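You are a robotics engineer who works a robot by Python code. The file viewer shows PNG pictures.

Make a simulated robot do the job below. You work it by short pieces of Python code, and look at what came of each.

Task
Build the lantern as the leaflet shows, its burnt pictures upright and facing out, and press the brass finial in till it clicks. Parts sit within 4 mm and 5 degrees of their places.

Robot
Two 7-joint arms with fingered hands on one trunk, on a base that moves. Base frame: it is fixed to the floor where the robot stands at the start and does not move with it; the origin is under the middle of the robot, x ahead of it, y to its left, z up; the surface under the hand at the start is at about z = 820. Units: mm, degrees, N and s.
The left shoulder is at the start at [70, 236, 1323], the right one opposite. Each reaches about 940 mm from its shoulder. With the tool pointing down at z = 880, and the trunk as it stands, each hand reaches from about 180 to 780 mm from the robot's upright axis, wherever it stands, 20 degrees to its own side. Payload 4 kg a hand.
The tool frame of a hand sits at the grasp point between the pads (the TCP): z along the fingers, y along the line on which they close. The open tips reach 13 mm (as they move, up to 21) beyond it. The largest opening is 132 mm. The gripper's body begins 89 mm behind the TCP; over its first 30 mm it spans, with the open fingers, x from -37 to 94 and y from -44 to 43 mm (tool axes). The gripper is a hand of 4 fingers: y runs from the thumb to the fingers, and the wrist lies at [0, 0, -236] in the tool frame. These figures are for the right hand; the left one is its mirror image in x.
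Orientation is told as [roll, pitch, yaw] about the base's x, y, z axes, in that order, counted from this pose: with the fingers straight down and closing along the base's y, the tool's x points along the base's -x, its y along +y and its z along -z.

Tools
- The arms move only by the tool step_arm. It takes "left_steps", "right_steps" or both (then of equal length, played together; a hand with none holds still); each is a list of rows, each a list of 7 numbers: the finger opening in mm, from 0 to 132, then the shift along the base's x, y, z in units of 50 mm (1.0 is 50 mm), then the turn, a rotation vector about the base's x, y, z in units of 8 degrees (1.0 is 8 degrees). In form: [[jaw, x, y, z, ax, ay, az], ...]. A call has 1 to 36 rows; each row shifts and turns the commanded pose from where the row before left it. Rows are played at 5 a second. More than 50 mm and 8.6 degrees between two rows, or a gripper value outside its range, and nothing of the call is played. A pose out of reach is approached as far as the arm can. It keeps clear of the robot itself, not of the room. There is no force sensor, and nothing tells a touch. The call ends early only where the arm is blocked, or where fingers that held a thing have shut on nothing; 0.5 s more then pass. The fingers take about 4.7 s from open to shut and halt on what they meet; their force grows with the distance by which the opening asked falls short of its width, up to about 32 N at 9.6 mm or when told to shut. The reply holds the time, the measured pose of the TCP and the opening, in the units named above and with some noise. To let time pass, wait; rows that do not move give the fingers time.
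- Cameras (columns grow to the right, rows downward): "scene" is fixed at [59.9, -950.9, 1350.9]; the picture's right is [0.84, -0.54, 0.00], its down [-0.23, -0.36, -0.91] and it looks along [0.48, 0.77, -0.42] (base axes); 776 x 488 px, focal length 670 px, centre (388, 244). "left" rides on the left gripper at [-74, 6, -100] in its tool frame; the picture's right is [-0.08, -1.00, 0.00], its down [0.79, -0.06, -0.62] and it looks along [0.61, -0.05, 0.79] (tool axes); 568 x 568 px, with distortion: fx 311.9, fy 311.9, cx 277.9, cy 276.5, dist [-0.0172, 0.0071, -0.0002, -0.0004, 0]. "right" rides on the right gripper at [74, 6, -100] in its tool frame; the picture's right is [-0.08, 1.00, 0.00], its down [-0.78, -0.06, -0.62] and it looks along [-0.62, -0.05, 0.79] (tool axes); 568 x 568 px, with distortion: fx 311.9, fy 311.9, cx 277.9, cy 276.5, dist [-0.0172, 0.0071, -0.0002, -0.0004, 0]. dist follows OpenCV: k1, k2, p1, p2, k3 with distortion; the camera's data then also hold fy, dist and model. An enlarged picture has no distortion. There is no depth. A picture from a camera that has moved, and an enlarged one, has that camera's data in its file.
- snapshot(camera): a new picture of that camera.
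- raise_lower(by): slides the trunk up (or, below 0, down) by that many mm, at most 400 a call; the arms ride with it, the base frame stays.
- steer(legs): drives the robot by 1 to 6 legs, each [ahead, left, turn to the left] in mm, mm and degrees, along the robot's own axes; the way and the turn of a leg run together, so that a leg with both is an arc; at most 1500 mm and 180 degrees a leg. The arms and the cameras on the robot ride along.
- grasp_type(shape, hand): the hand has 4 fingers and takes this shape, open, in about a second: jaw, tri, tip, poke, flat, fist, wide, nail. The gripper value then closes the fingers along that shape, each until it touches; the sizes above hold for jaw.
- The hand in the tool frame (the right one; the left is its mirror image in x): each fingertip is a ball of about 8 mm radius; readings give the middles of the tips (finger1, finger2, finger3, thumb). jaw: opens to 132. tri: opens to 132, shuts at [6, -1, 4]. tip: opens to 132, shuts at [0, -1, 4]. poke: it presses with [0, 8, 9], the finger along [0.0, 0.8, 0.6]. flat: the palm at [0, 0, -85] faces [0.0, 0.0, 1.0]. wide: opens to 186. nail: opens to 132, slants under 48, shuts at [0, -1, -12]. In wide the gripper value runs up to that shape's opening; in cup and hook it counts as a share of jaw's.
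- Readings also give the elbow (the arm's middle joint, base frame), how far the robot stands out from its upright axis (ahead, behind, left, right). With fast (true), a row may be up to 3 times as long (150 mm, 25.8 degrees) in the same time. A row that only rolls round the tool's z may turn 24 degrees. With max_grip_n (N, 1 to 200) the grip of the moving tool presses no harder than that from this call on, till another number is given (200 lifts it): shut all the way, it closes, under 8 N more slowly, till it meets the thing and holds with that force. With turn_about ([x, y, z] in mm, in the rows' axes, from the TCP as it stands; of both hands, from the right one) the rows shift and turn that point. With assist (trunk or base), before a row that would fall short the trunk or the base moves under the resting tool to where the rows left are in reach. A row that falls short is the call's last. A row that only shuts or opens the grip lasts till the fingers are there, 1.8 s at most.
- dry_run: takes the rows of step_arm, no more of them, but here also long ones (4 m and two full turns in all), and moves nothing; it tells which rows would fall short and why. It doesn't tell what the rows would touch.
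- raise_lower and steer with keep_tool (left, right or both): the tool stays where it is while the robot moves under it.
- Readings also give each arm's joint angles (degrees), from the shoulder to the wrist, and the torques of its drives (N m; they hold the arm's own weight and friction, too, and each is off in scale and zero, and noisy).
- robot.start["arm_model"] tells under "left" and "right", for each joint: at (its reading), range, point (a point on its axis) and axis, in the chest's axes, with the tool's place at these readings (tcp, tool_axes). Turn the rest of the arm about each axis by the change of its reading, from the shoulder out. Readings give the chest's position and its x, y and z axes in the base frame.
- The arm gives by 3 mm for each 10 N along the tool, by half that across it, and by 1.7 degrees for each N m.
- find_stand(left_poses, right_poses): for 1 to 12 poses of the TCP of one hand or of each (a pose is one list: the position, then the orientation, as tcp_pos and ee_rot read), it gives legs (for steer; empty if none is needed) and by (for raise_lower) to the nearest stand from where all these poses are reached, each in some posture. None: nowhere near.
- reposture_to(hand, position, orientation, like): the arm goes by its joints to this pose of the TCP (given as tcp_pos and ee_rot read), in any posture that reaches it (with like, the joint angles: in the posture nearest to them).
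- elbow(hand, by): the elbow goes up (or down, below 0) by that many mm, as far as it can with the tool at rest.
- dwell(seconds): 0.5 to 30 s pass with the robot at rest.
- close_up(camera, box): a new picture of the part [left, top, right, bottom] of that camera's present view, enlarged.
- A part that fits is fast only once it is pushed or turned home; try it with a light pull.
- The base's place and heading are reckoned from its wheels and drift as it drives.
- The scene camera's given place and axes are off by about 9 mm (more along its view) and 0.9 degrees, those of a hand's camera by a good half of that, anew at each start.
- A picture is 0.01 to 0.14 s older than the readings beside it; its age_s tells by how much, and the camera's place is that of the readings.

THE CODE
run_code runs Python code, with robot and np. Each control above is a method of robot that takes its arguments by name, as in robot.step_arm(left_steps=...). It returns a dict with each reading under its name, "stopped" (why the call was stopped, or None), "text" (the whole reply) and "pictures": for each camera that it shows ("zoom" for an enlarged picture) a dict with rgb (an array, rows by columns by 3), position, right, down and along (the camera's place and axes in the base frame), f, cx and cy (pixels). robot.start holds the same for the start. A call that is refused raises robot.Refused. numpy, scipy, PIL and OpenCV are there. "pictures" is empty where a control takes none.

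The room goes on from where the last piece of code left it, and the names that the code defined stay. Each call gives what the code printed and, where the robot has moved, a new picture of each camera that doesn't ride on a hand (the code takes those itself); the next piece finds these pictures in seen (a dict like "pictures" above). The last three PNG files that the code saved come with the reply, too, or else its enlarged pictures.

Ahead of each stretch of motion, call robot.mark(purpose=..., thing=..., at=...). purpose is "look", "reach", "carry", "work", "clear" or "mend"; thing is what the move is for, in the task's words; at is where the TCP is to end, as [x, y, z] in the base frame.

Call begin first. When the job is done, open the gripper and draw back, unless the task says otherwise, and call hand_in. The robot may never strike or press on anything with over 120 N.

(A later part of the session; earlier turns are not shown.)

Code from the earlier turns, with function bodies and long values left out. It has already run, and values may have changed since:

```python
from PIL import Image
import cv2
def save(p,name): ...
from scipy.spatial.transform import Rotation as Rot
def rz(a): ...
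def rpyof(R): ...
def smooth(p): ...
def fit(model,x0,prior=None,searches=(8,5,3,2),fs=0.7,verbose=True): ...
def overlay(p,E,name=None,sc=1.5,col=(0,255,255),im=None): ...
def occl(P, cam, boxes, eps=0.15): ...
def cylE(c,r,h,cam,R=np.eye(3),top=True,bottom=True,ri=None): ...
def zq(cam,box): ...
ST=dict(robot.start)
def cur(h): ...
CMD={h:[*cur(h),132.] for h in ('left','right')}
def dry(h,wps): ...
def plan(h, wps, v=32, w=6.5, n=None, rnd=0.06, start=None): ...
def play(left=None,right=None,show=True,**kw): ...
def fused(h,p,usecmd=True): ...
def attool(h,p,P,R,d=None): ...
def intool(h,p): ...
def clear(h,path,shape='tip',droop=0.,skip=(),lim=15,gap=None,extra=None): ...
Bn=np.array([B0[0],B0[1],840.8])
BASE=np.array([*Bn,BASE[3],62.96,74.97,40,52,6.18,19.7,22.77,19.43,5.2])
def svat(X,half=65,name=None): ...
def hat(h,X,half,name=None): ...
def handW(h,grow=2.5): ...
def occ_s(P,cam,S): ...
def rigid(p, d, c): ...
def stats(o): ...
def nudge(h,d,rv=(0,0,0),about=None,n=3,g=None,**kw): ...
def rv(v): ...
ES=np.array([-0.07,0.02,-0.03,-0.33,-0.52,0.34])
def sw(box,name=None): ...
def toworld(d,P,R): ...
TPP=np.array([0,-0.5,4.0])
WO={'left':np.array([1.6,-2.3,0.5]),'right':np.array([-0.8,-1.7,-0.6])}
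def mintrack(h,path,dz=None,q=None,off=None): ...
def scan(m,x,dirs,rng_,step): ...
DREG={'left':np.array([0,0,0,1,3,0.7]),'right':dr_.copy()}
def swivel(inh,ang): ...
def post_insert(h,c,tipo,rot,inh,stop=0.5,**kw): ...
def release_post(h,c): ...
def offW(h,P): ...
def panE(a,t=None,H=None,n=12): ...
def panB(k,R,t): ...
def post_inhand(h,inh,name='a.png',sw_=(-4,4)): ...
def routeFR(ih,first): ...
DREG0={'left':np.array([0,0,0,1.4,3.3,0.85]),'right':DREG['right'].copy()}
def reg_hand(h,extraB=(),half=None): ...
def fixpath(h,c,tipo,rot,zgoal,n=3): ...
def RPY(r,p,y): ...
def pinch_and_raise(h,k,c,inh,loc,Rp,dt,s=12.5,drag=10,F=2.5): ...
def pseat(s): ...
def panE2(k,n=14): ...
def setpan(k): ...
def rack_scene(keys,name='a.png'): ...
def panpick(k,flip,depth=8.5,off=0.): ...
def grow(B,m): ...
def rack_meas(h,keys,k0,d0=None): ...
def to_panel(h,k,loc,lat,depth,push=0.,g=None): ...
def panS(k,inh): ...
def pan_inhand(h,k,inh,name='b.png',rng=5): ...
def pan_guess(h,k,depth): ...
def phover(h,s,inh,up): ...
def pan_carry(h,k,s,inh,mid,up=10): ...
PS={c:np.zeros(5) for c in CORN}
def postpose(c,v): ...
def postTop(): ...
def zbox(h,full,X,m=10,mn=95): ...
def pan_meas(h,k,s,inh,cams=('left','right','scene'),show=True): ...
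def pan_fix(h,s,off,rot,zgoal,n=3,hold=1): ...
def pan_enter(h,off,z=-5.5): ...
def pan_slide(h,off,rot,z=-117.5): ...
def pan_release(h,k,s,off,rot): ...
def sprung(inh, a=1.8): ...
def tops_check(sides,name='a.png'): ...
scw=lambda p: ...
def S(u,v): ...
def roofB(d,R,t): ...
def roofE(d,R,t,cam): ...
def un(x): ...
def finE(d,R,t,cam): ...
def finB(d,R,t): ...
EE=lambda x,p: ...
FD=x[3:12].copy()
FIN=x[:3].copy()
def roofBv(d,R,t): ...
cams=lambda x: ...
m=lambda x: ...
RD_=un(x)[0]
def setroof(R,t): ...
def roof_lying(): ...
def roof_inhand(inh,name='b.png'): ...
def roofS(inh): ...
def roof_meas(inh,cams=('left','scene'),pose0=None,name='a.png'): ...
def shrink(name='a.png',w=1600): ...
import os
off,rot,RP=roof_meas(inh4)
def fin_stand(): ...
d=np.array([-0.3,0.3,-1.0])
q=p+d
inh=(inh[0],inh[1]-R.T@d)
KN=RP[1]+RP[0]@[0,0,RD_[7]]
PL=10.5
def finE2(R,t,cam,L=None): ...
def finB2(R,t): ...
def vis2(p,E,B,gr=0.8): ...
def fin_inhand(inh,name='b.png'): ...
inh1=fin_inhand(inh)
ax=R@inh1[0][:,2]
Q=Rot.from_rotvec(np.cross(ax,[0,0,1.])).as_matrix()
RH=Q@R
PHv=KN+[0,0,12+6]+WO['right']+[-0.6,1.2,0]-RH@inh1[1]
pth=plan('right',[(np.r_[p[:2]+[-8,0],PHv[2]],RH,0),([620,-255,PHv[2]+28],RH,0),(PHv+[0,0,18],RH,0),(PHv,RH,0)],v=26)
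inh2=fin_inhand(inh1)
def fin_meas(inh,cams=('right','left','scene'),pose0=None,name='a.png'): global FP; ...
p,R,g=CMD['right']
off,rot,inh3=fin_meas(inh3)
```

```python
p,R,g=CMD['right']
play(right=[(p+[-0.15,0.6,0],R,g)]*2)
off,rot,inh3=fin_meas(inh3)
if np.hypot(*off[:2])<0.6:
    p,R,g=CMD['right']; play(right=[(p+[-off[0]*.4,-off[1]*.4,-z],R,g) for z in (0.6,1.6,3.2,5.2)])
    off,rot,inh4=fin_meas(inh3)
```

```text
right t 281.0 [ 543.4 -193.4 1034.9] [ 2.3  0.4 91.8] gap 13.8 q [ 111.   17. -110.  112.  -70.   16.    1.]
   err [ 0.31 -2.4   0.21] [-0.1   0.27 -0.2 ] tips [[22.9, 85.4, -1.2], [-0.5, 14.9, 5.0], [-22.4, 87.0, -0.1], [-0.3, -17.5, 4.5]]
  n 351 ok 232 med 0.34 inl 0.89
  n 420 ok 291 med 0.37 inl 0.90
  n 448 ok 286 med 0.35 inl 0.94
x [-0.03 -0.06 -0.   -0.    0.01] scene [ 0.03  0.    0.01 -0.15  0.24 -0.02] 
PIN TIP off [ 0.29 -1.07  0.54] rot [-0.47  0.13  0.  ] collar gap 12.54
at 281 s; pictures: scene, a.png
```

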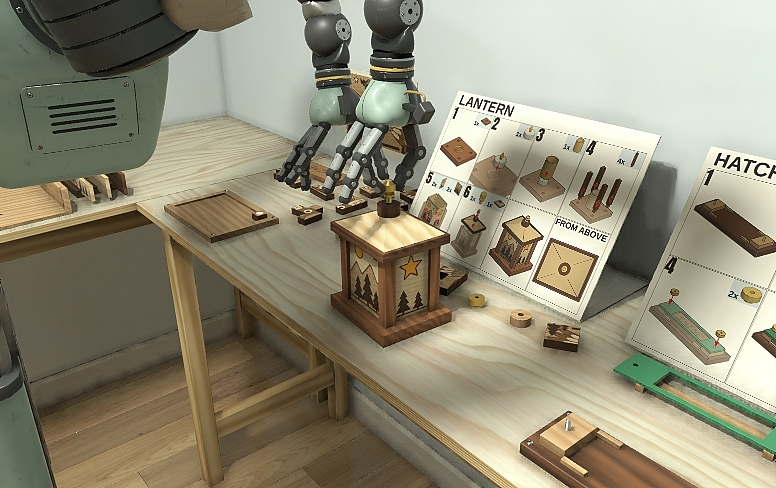

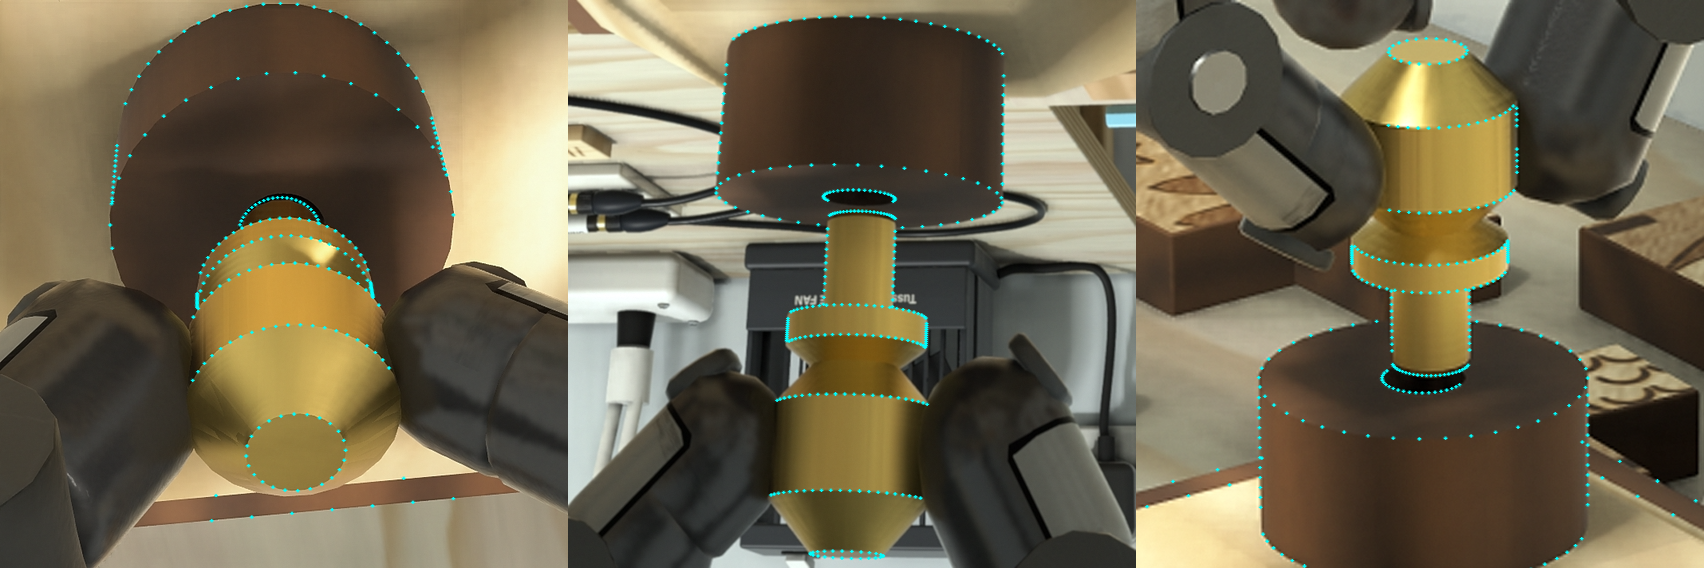

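```python
p,R,g=CMD['right']
play(right=[(p+[-0.1,0.8,0],R,g)]*2)
off,rot,inh3=fin_meas(inh3)
if np.hypot(*off[:2])<0.65:
    p,R,g=CMD['right']; play(right=[(p+[-off[0]*.4,-off[1]*.4,-z],R,g) for z in (0.6,1.6,3.2,5.2)])
    off,rot,inh4=fin_meas(inh3)
```

```text
right t 281.5 [ 545.4 -191.5 1036.4] [ 2.3  0.3 91.8] gap 13.8 q [ 111.   17. -110.  111.  -70.   16.    1.]
   err [ 2.41 -1.3   1.71] [-0.    0.28 -0.2 ] tips [[22.9, 85.4, -1.2], [-0.5, 14.9, 5.0], [-22.4, 87.0, -0.1], [-0.3, -17.5, 4.5]]
  n 368 ok 244 med 0.39 inl 0.86
  n 425 ok 288 med 0.36 inl 0.91
  n 455 ok 294 med 0.31 inl 0.93
x [ 0.03  0.03 -0.02  0.08 -0.08] scene [ 0.02  0.01  0.01 -0.18  0.21  0.  ] 
PIN TIP off [0.64 0.17 0.72] rot [-0.45  0.15  0.  ] collar gap 12.72
at 282 s; pictures: scene, a.png
```

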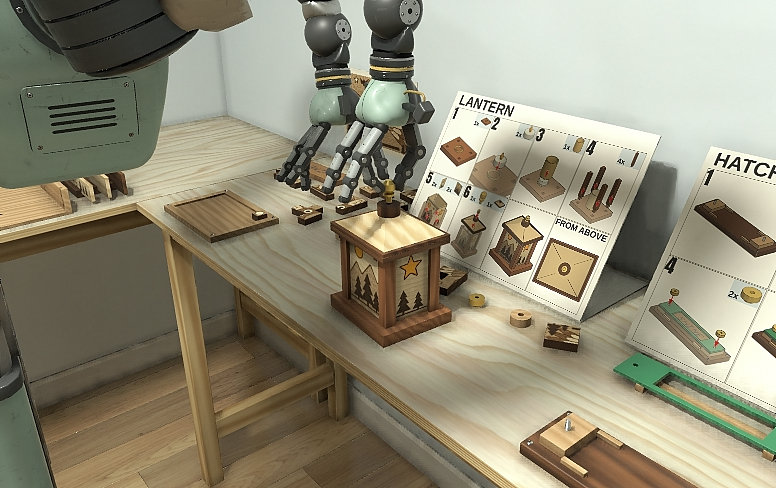

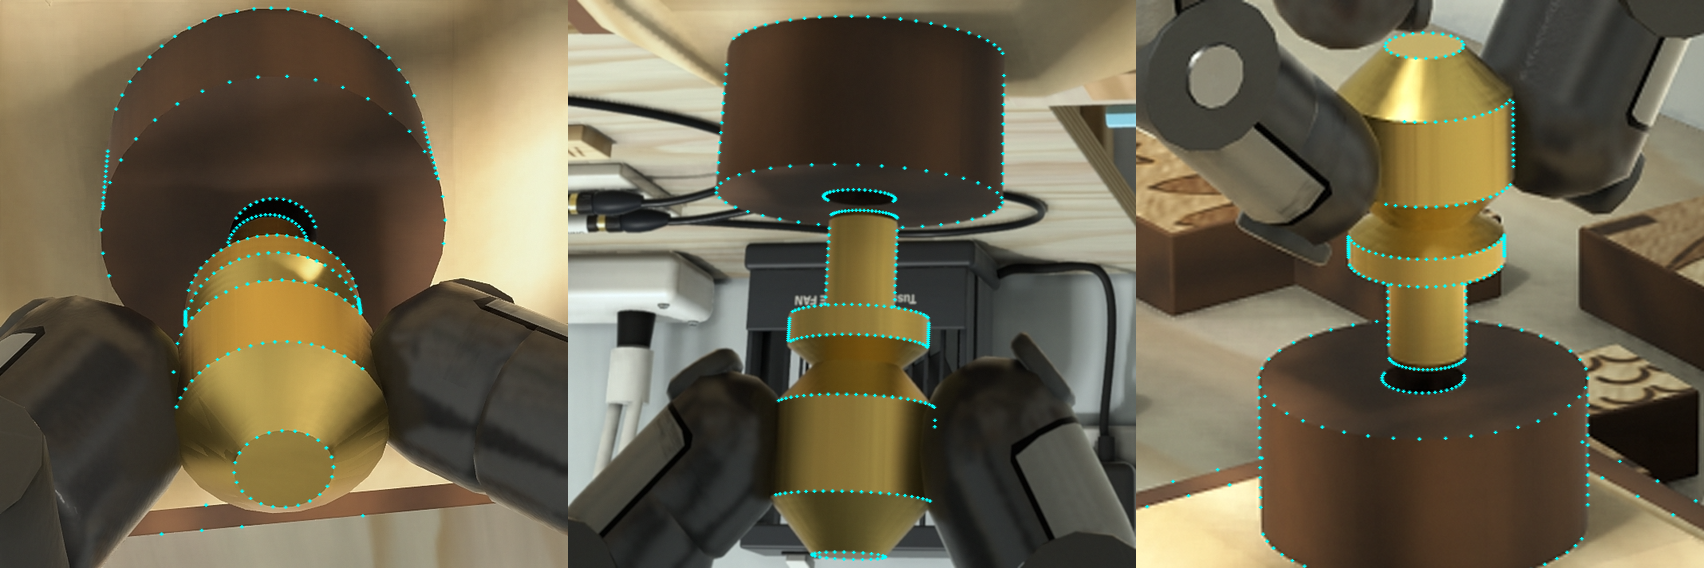

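```python
p,R,g=CMD['right']; play(right=[(p+[-0.3,-0.05,-z],R,g) for z in (0.6,1.6,3.0,4.8)])
off,rot,inh4=fin_meas(inh3)
```

```text
right t 282.6 [ 543.7 -193.5 1029.5] [ 2.3  0.4 91.8] gap 13.8 q [ 110.   17. -110.  112.  -70.   15.    1.]
   err [ 1.01 -3.25 -0.39] [-0.1   0.27 -0.2 ] tips [[22.9, 85.4, -1.2], [-0.5, 14.9, 5.0], [-22.4, 87.0, -0.1], [-0.3, -17.5, 4.5]]
  n 330 ok 211 med 0.28 inl 0.95
  n 386 ok 254 med 0.36 inl 0.94
  n 374 ok 220 med 0.27 inl 0.95
x [ 1.35 -0.11 -0.01  0.09  0.04] scene [ 0.02  0.01  0.01 -0.2   0.16  0.03] 
PIN TIP off [-0.17 -0.26 -4.09] rot [ 0.92  0.11 -0.  ] collar gap 7.91
at 283 s; pictures: scene, a.png
```

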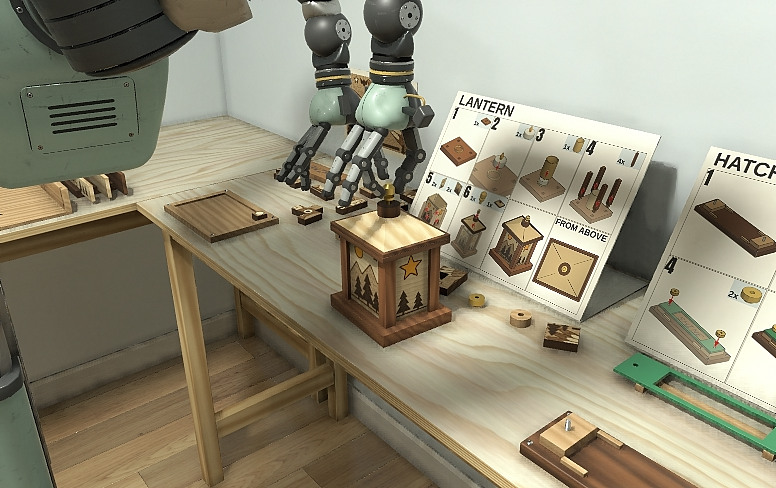

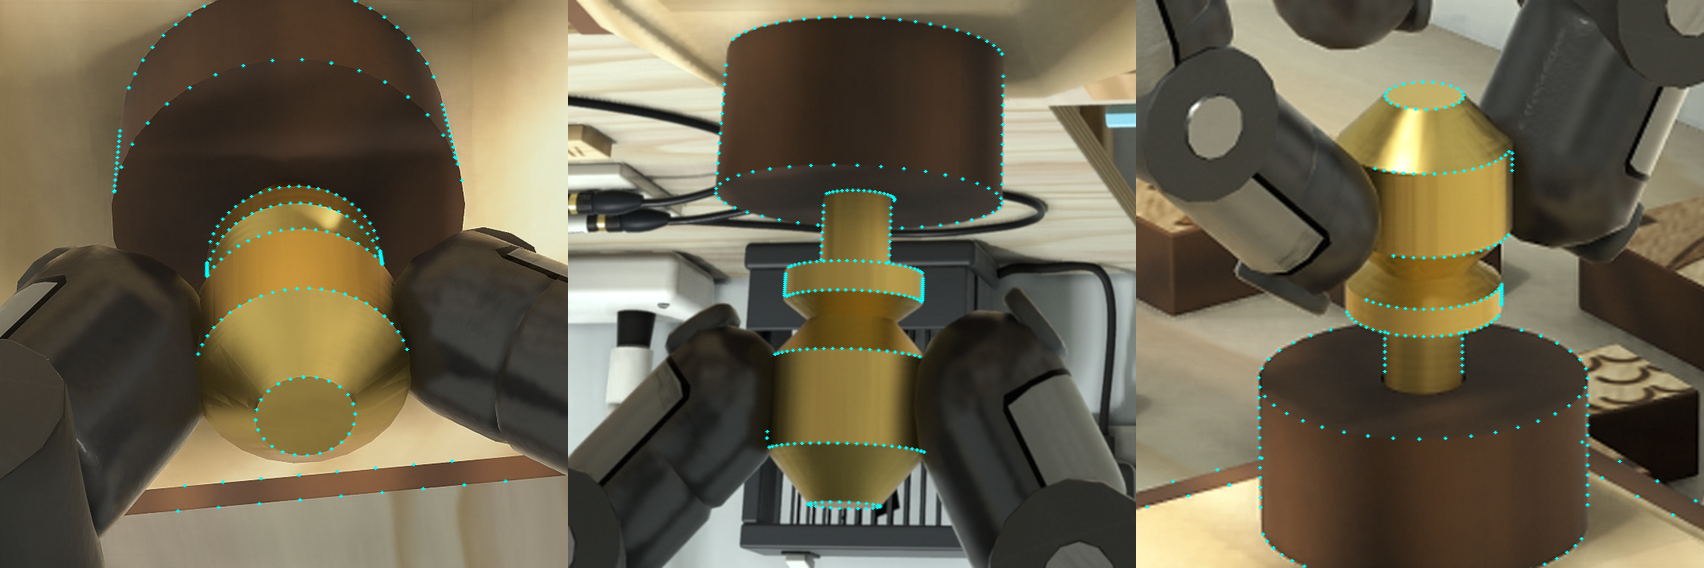

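```python
p,R,g=CMD['right']; Z0=p[2]-7.91   # commanded height at which the collar would just land, with no load
robot.mark(purpose='work',thing='press the brass finial in',at=[float(p[0]),float(p[1]),float(Z0-2)])
tq=[k for k in ST if 'torq' in k and 'right' in k][0]; print(ST[tq])
play(right=[(p+[0.1,0.6,-z],R,g) for z in (0,0.8,2.2,3.8,5.4,7.0)],max_grip_n=10)
off,rot,inh5=fin_meas(inh4); print(ST[tq],'pinch in finial',inh5[0].T@(TPP-inh5[1]))
```

```text
[19.32, 2.27, 9.02, -3.16, 0.01, 0.29, -0.02]
right t 284.2 [ 543.4 -190.4 1022.6] [ 2.3  0.4 91.8] gap 13.7 q [ 110.   16. -112.  111.  -69.   15.    2.]
   err [ 0.61 -0.75 -0.29] [-0.1   0.27 -0.2 ] tips [[23.6, 77.6, 3.3], [0.3, 14.8, 5.4], [-23.0, 79.2, 3.0], [-0.2, -15.9, 4.5]]
  n 333 ok 212 med 0.29 inl 0.92
  n 340 ok 212 med 0.34 inl 0.93
  n 378 ok 223 med 0.27 inl 0.93
x [-1.38  0.27 -0.26 -0.12  0.42] scene [ 0.03  0.01  0.01 -0.08 -0.04 -0.13] 
PIN TIP off [  0.19   0.3  -10.78] rot [-0.45  0.37  0.  ] collar gap 1.22
[19.06, 0.97, 9.27, -3.2, 0.06, 0.24, 0.11] pinch in finial [ 0.55 -0.11 13.03]
at 284 s; pictures: scene, a.png
```

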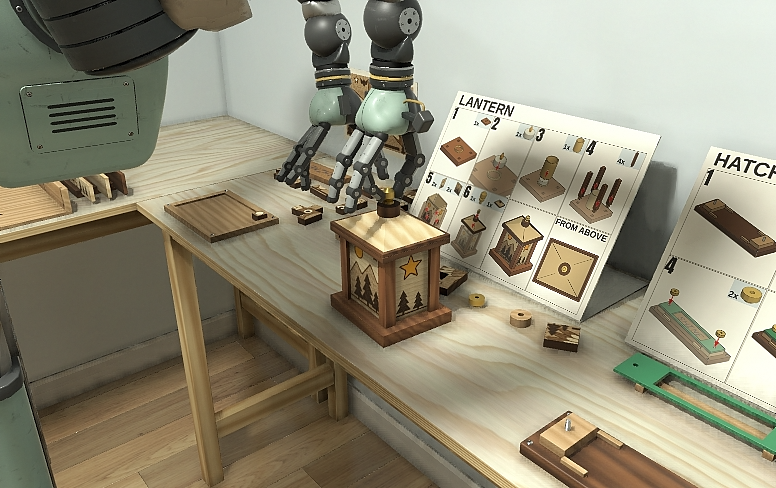

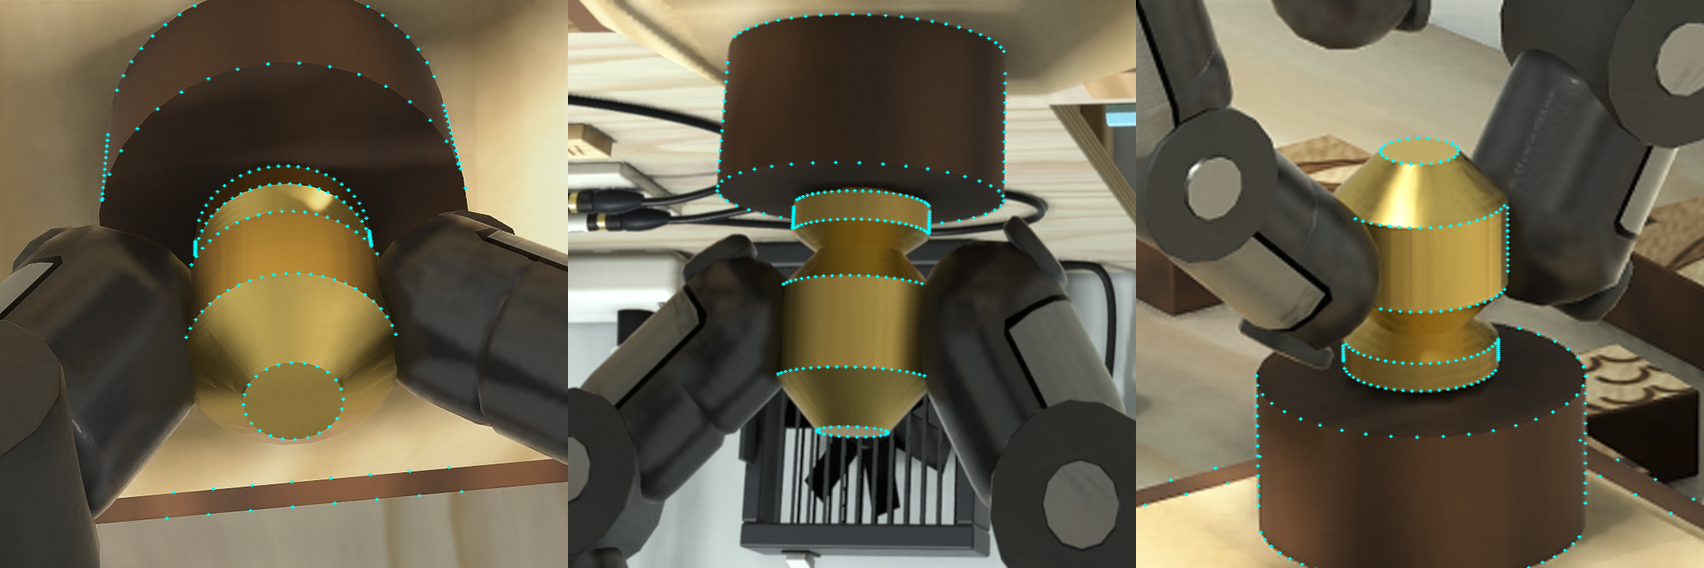

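```python
p,R,g=CMD['right']
play(right=[(np.r_[p[:2]+[0,-0.2],Z0+z],R,g) for z in (0.6,-0.3,-1.5,-2.8,-4.0)],max_grip_n=15)
off,rot,inh6=fin_meas(inh5); print(ST[tq],'pinch in finial',inh6[0].T@(TPP-inh6[1]))
a=svat(KN+[0,0,8],26); b=hat('left',KN+[0,0,8]+WO['left'],32); Image.fromarray(np.hstack([a['rgb'],cv2.resize(b['rgb'][::-1,::-1],(488,488))])).save('b.png')
```

```text
right t 285.4 [ 543.7 -192.4 1020.2] [ 2.2  0.4 91.8] gap 13.8 q [ 110.   16. -112.  111.  -69.   14.    2.]
   err [ 0.91 -2.55  2.22] [-0.1   0.17 -0.2 ] tips [[23.6, 77.6, 3.3], [0.3, 14.8, 5.4], [-22.4, 77.8, 4.1], [0.0, -15.0, 3.3]]
  n 280 ok 155 med 0.31 inl 0.93
  n 313 ok 180 med 0.29 inl 0.97
  n 326 ok 177 med 0.22 inl 0.93
x [ 0.47 -0.44 -0.28 -0.09  0.87] scene [ 0.04  0.02  0.    0.21 -0.31 -0.13] 
PIN TIP off [  0.08   0.05 -11.85] rot [ 0.07 -0.15  0.  ] collar gap 0.15
[16.66, 0.48, 7.47, -3.04, 0.38, 0.5, 0.01] pinch in finial [ 0.84 -0.   12.15]
at 285 s; pictures: scene, a.png, b.png
```

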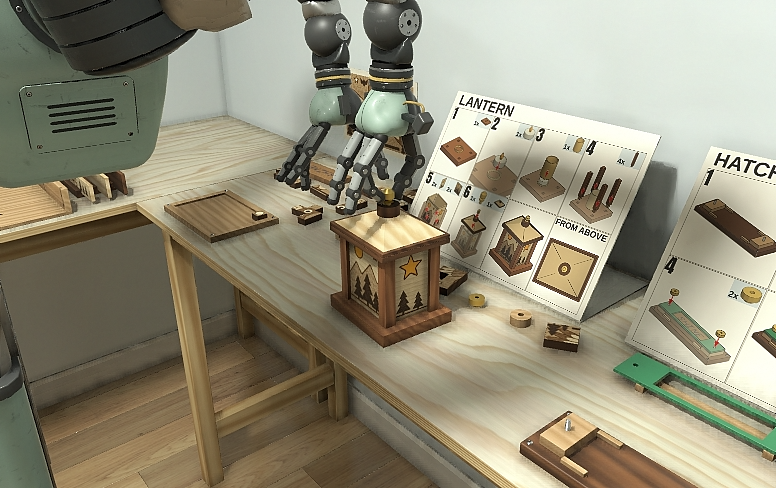

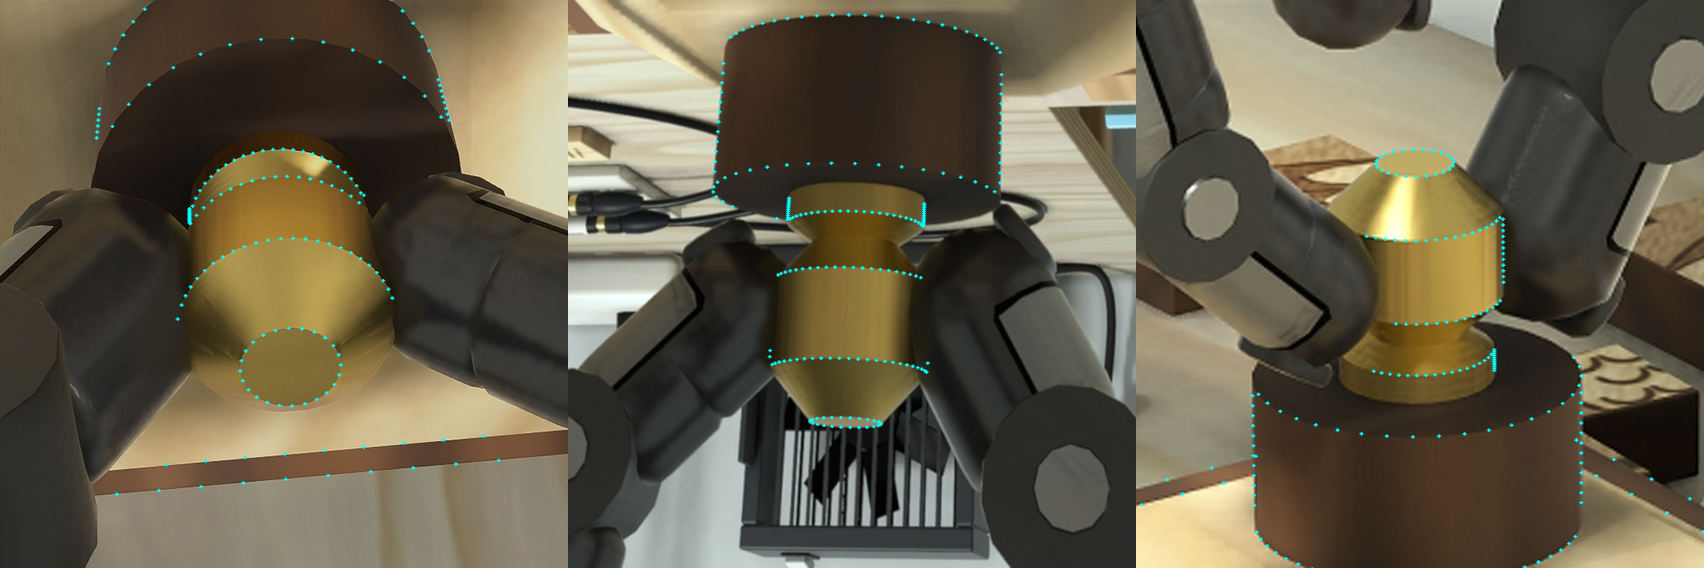

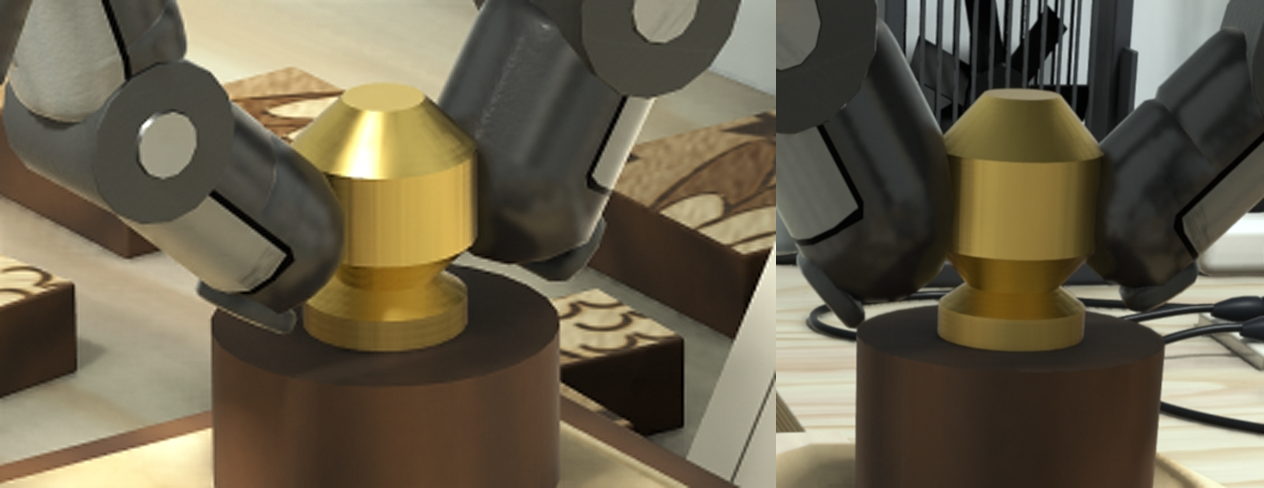

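```python
p,R,g=CMD['right']
play(right=[(np.r_[p[:2],Z0+z],R,g) for z in (-5,-6.2,-7.2)])
off,rot,inh7=fin_meas(inh6); print(ST[tq],'pinch in finial',inh7[0].T@(TPP-inh7[1]))
a=svat(KN+[0,0,8],26); b=hat('left',KN+[0,0,8]+WO['left'],32); Image.fromarray(np.hstack([a['rgb'],cv2.resize(b['rgb'][::-1,::-1],(488,488))])).save('b.png')
```

```text
right t 286.1 [ 544.6 -191.8 1020.2] [ 2.1  0.3 91.8] gap 14.5 q [ 110.   16. -112.  111.  -69.   14.    1.]
   err [ 1.81 -1.95  5.42] [ 0.    0.08 -0.2 ] tips [[23.6, 77.6, 3.3], [0.6, 13.3, 4.0], [-22.4, 77.8, 4.1], [0.0, -15.0, 3.3]]
  n 306 ok 174 med 0.31 inl 0.91
  n 319 ok 184 med 0.28 inl 0.98
  n 340 ok 186 med 0.28 inl 0.92
x [-0.06  0.08 -0.27 -0.08  0.84] scene [ 0.04  0.01  0.    0.15 -0.23 -0.14] 
PIN TIP off [  0.07   0.04 -11.85] rot [ 0.05 -0.08  0.  ] collar gap 0.15
[14.21, -0.04, 5.78, -2.35, 0.54, 0.32, -0.04] pinch in finial [ 1.09  0.06 11.33]
at 286 s; pictures: scene, a.png, b.png
```

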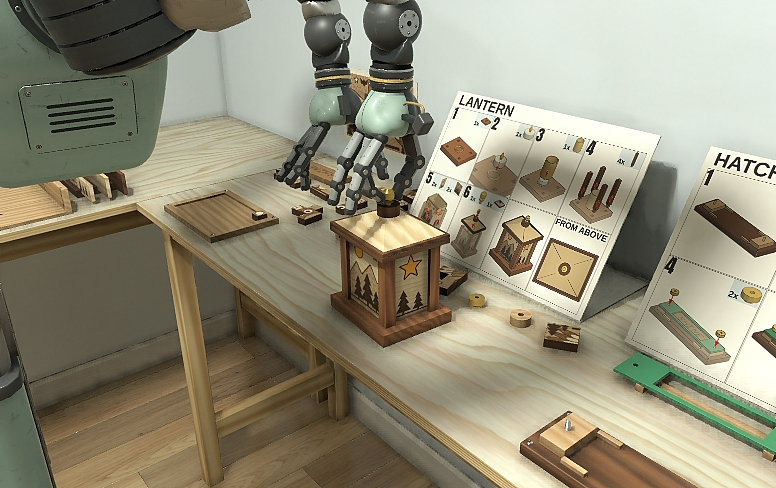

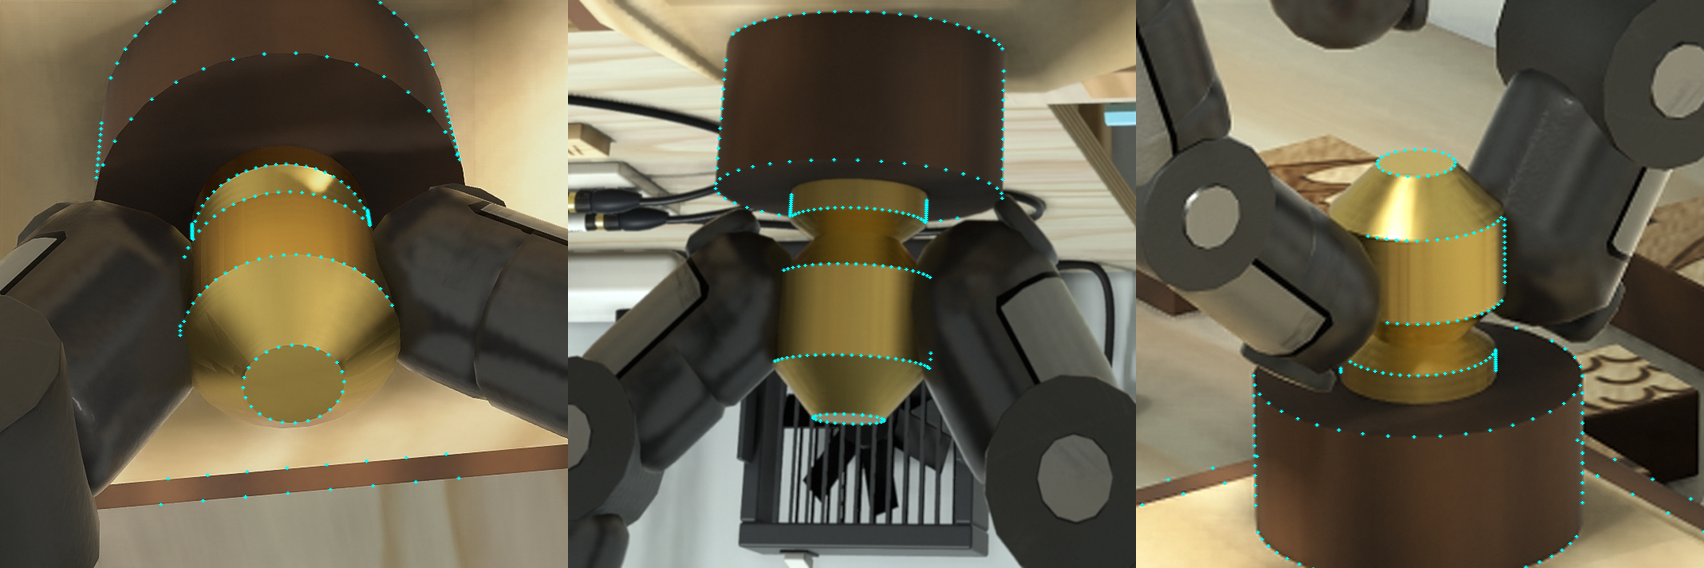

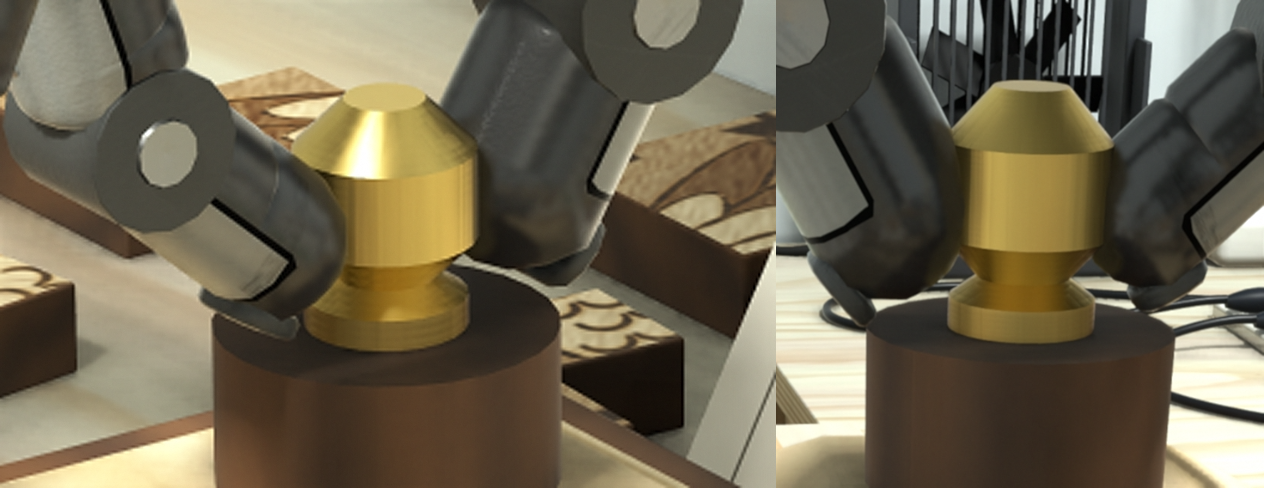

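```python
p,R,g=CMD['right']; before=svat(KN+[0,0,-25],85)
robot.mark(purpose='work',thing='light pull on the brass finial',at=[float(p[0]),float(p[1]),float(Z0+2.8)])
play(right=[(np.r_[p[:2],Z0+z],R,g) for z in (-5,-2.5,-0.3,1.4,2.8)])
print(ST[tq]); after=svat(KN+[0,0,-25],85)
a=svat(KN+[0,0,8],26); b=hat('left',KN+[0,0,8]+WO['left'],32); Image.fromarray(np.hstack([a['rgb'],cv2.resize(b['rgb'][::-1,::-1],(488,488))])).save('b.png')
Image.fromarray(np.hstack([before['rgb'],after['rgb']])).save('a.png')
```

```text
right t 287.3 [ 544.1 -192.8 1023. ] [ 2.3  0.4 91.8] gap 13.7 q [ 110.   16. -111.  111.  -69.   15.    2.]
   err [ 1.31 -2.95 -1.78] [-0.1   0.27 -0.2 ] tips [[23.6, 77.6, 3.3], [-0.6, 15.5, 5.9], [-22.4, 77.8, 4.1], [0.0, -15.0, 3.3]]
[20.53, 1.45, 9.33, -3.49, -0.01, 0.41, 0.09]
at 287 s; pictures: scene, b.png, a.png
```

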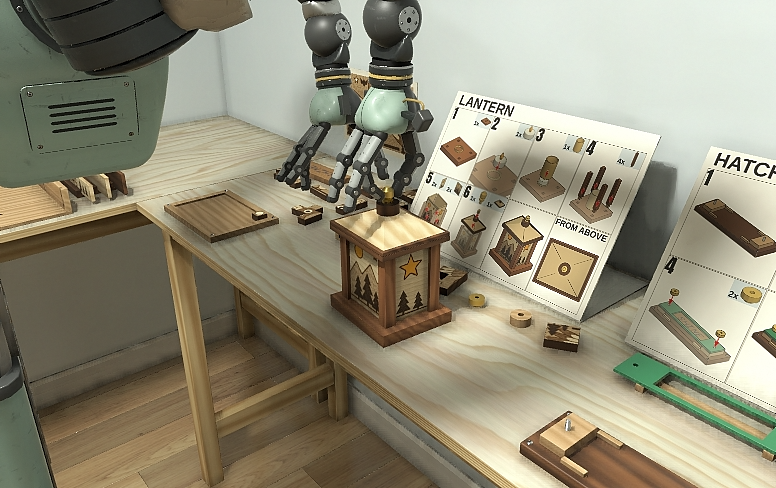

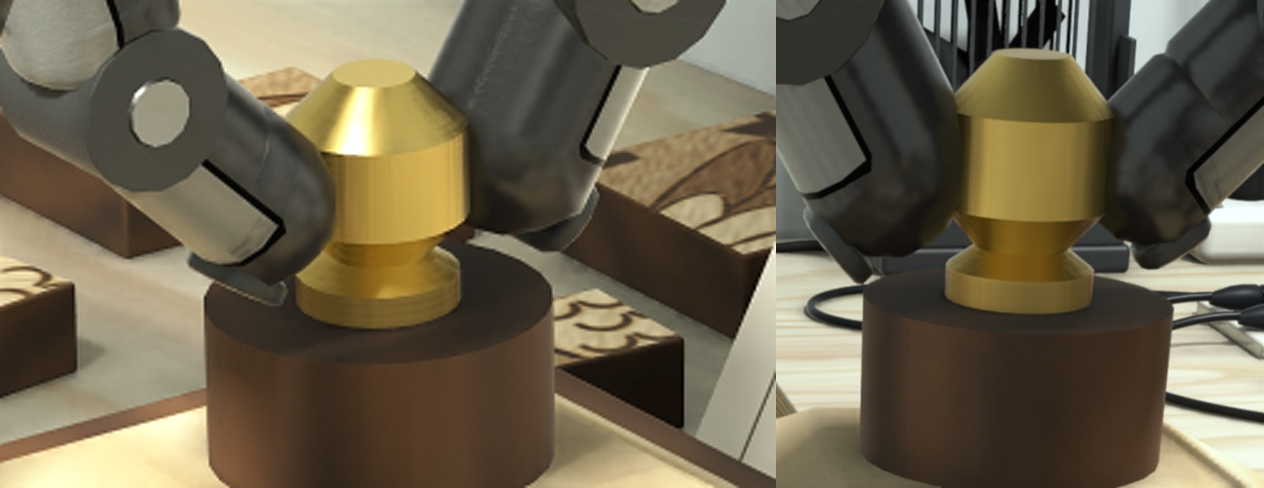

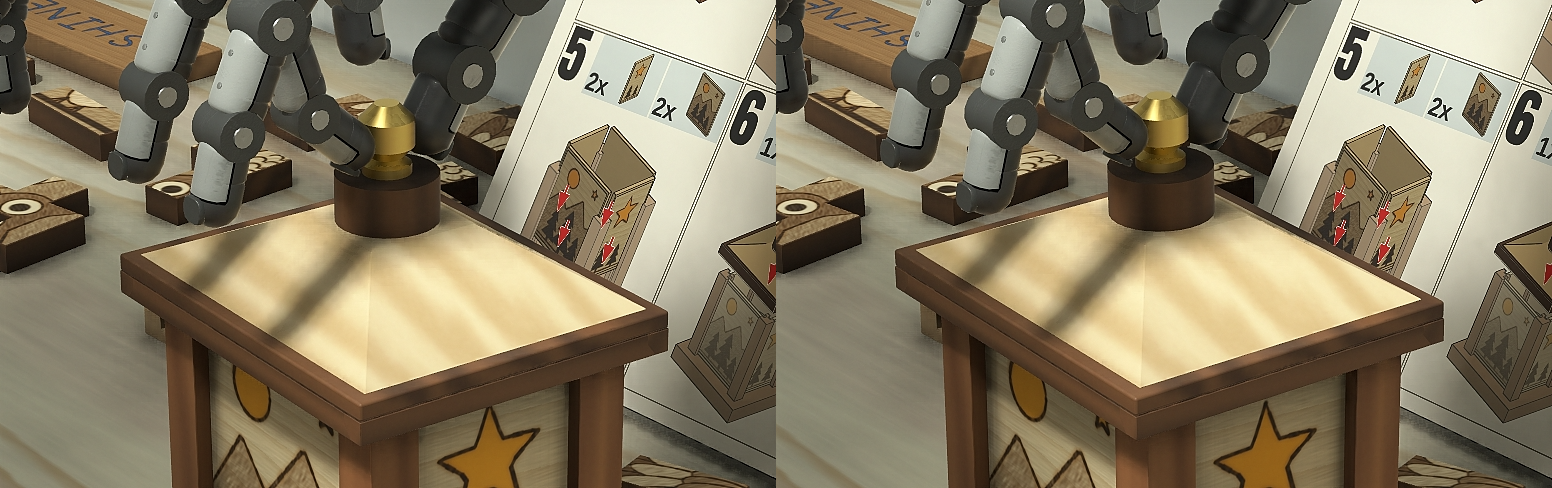

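```python
p,R,g=CMD['right']; q=np.r_[p[:2]+[0.3,0],Z0-0.8]
robot.mark(purpose='carry',thing='roof back onto the posts',at=[float(v) for v in q])
play(right=[(np.r_[q[:2],Z0+z],R,g) for z in (1.6,0.2,-0.8)])
endR=np.array([520,-390,1085.]); pth=plan('right',[(q+[0,0,45],R,40),(endR,RPY(0,0,90),100)],start=(q,R,34))
clear('right',offW('right',pth),lim=20,skip=('roof7','roof8','roof9')); assert 'every row' in dry('right',pth)['text']
robot.mark(purpose='clear',thing='lantern',at=[float(v) for v in endR])
play(right=[(q,R,34)]); assert ST['right_finger_gap']>26
play(right=pth)
off,rot,RP=roof_meas(None,pose0=RP,cams=('left','scene'),name='d.png'); os.remove('d.png')
KN=RP[1]+RP[0]@[0,0,RD_[7]]; print('roof vs base',rz(-BASE[3])@(RP[1]-BASE[:3]))
_=fin_meas(None,pose0=(np.eye(3),KN.copy()),cams=('right','left','scene'),name='b.png')
_=sw([270,170,570,360],'a.png'); print(PS)
```

```text
right t 288.2 [ 544.  -192.3 1020.3] [ 2.2  0.3 91.8] gap 13.8 q [ 110.   16. -111.  111.  -69.   14.    1.]
   err [ 0.91 -2.45 -0.88] [ 0.    0.18 -0.2 ] tips [[23.6, 77.6, 3.3], [-0.4, 14.0, 5.2], [-22.4, 77.8, 4.1], [0.0, -15.0, 3.3]]
clearance: [(('roof6', 'th'), (16.8, 0)), (('roof6', 'f2'), (18.8, 0))]
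every row is in reach
right t 289.9 [ 544.8 -192.2 1019.1] [ 2.3  0.4 91.8] gap 33.5 q [ 110.   16. -112.  111.  -69.   14.    1.]
   err [ 1.71 -2.35 -2.08] [-0.1   0.27 -0.2 ] tips [[23.3, 100.1, -12.2], [0.1, 25.0, 4.9], [-22.8, 102.0, -13.2], [0.3, -26.7, 4.2]]
right t 293.1 [ 519.7 -391.6 1085.2] [ 0.3 -0.2 90.1] gap 99.1 q [ 127.   50. -120.  129.  -75.   18.  -15.]
   err [-0.3 -1.6  0.2] [0.2 0.3 0.1] tips [[22.9, 103.0, -11.8], [0.5, 56.9, 5.2], [-22.8, 102.0, -13.2], [-0.5, -59.5, 3.6]]
  n 284 ok 227 med 0.43 inl 0.80
  n 349 ok 232 med 0.37 inl 0.88
  n 263 ok 218 med 0.21 inl 0.81
  n 338 ok 333 med 0.25 inl 0.93
post tops off {'NL': array([-0.26,  0.04]), 'NR': array([-0.16,  0.11]), 'FR': array([ 0.09, -0.07]), 'FL': array([0.17, 0.37])}
x [-0.02 -0.03 -0.07  0.02  0.34  0.05] {'left': array([ 0.09, -0.04,  0.15,  1.05,  3.71, -0.17]), 'scene': array([ 0.  ,  0.  ,  0.01,  0.13, -0.05, -0.12])} 
ROOF underside off [-0.15  0.78 -7.77] rot [ 0.01 -0.04  0.03]
roof vs base [ -0.15   0.9  112.23]
  n 364 ok 293 med 0.18 inl 0.94
  n 347 ok 223 med 0.27 inl 0.93
  n 276 ok 120 med 0.22 inl 0.98
x [ 0.04  0.01  0.01 -0.    0.15] scene [ 0.03 -0.01  0.    0.07  0.02 -0.02] 
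PIN TIP off [  0.01   0.01 -11.85] rot [ 0.04  0.01 -0.  ] collar gap 0.15
{'NL': array([-0.01, -0.08,  0.04, -0.09,  0.02]), 'NR': array([-0.03, -0.04,  0.22, -0.07,  0.05]), 'FR': array([ 0.04,  0.06, -0.03, -0.04,  0.03]), 'FL': array([-0.12,  0.02,  0.38,  0.13,  0.11])}
at 293 s; pictures: scene, b.png, a.png
```

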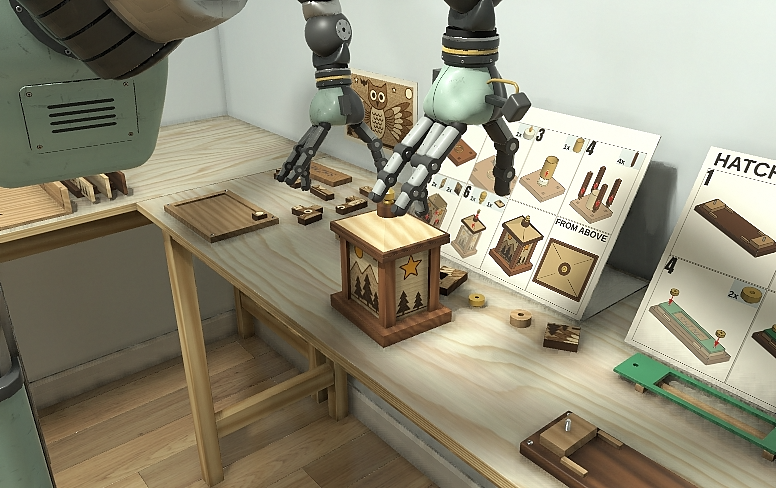

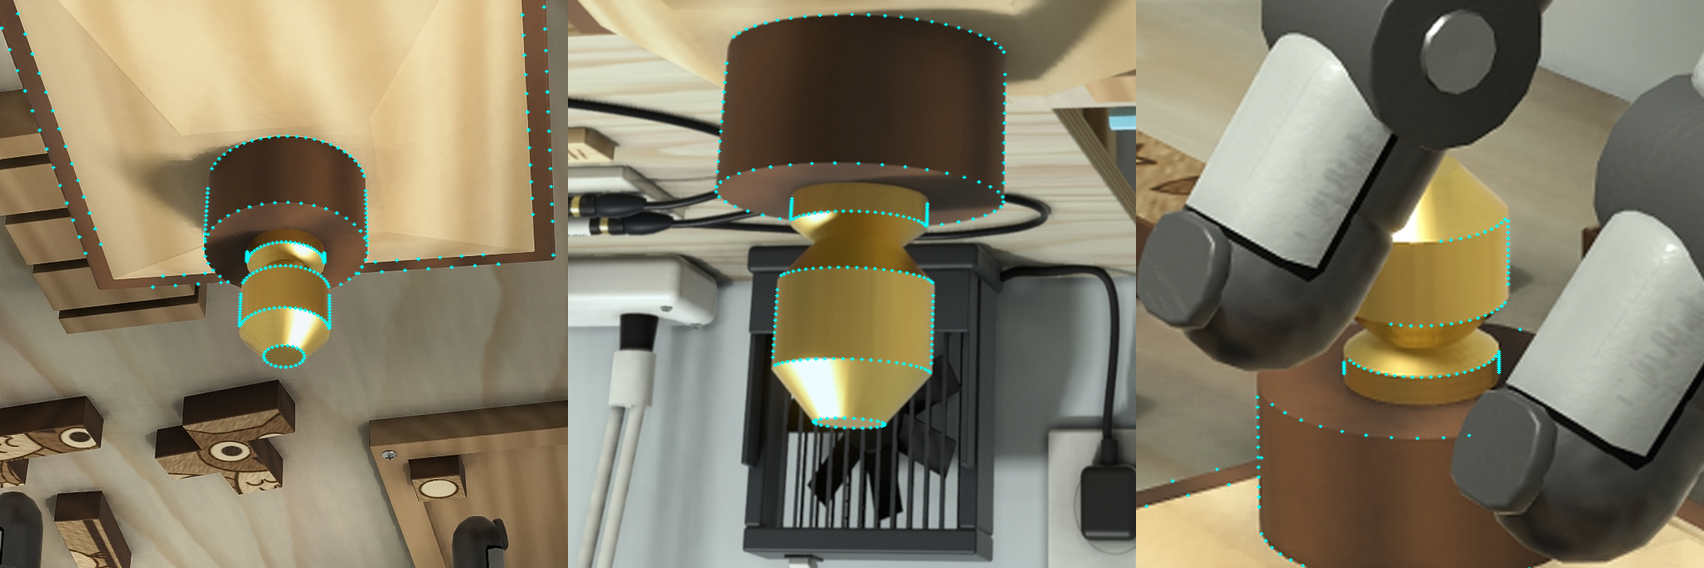

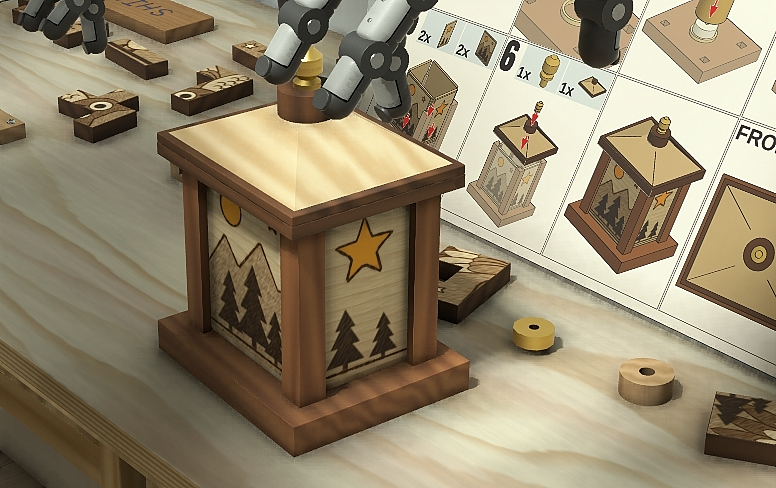

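```python
setroof(*RP)
for h in ('left','right'): P,R=cur(h); clear(h,[(P-WO[h],R,ST[h+'_finger_gap'])],lim=105)
s0=robot.start['pictures']['scene']['rgb']; s1=robot.snapshot(camera='scene')['pictures']['scene']['rgb']
Image.fromarray(np.hstack([s0,s1])).save('a.png')
Image.fromarray(np.hstack([zq('left',[130,150,430,450])['rgb'][::-1,::-1],zq('right',[80,80,400,400])['rgb'][::-1,::-1]])).save('b.png')
```

```text
clearance: [(('roof0', 'th'), (98.8, 0))]
clearance: []
at 293 s; pictures: a.png, b.png
```

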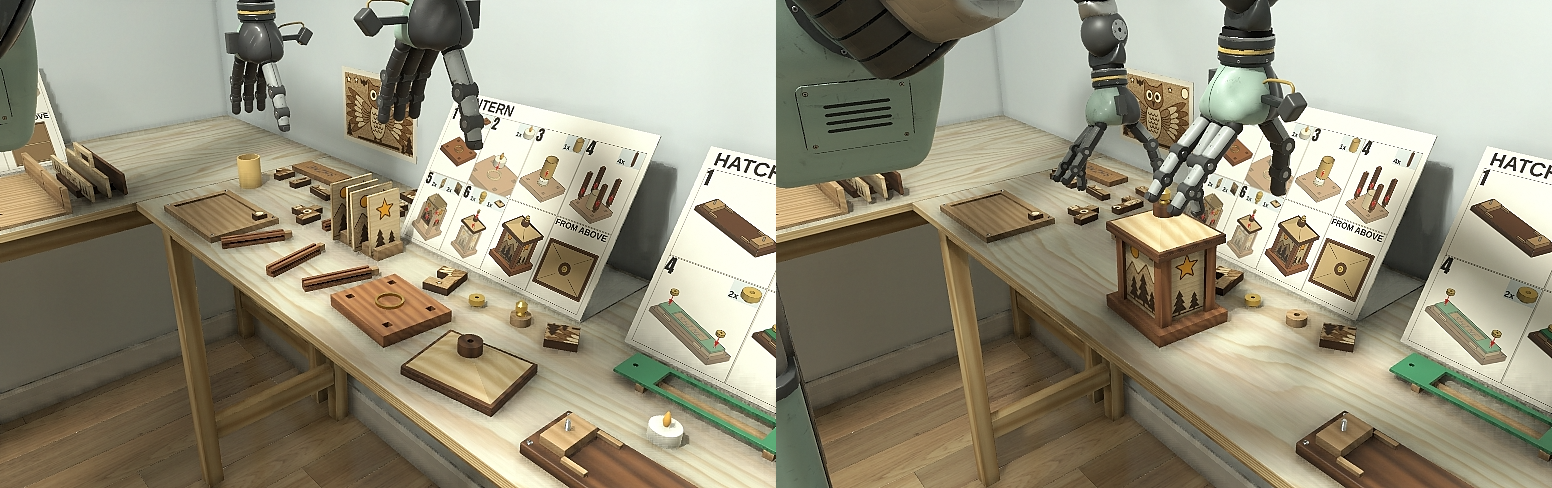

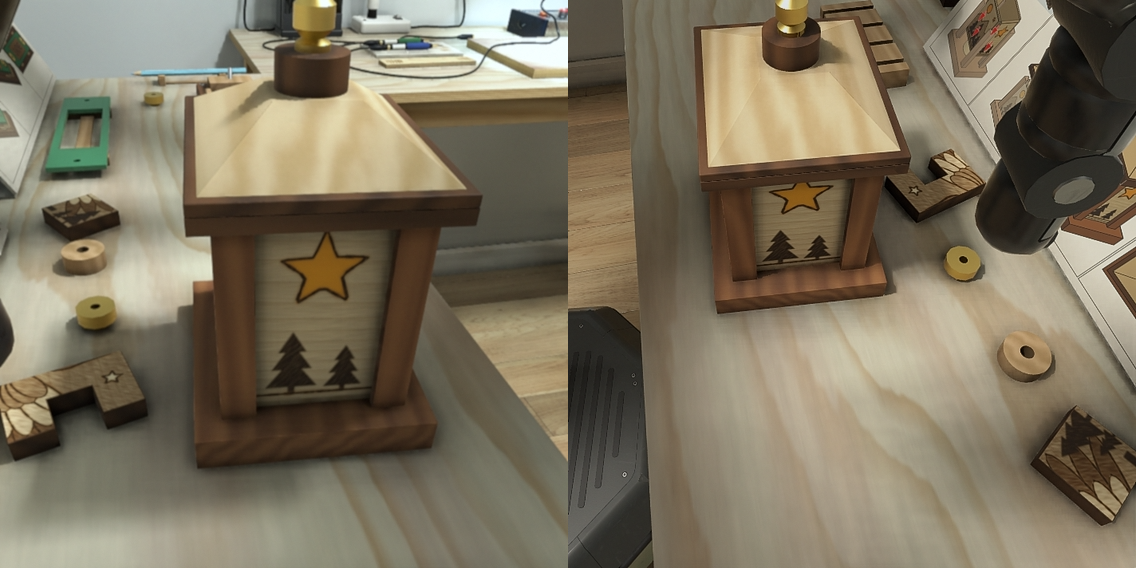

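Request:
hand_in()

```text
Handed in.
```

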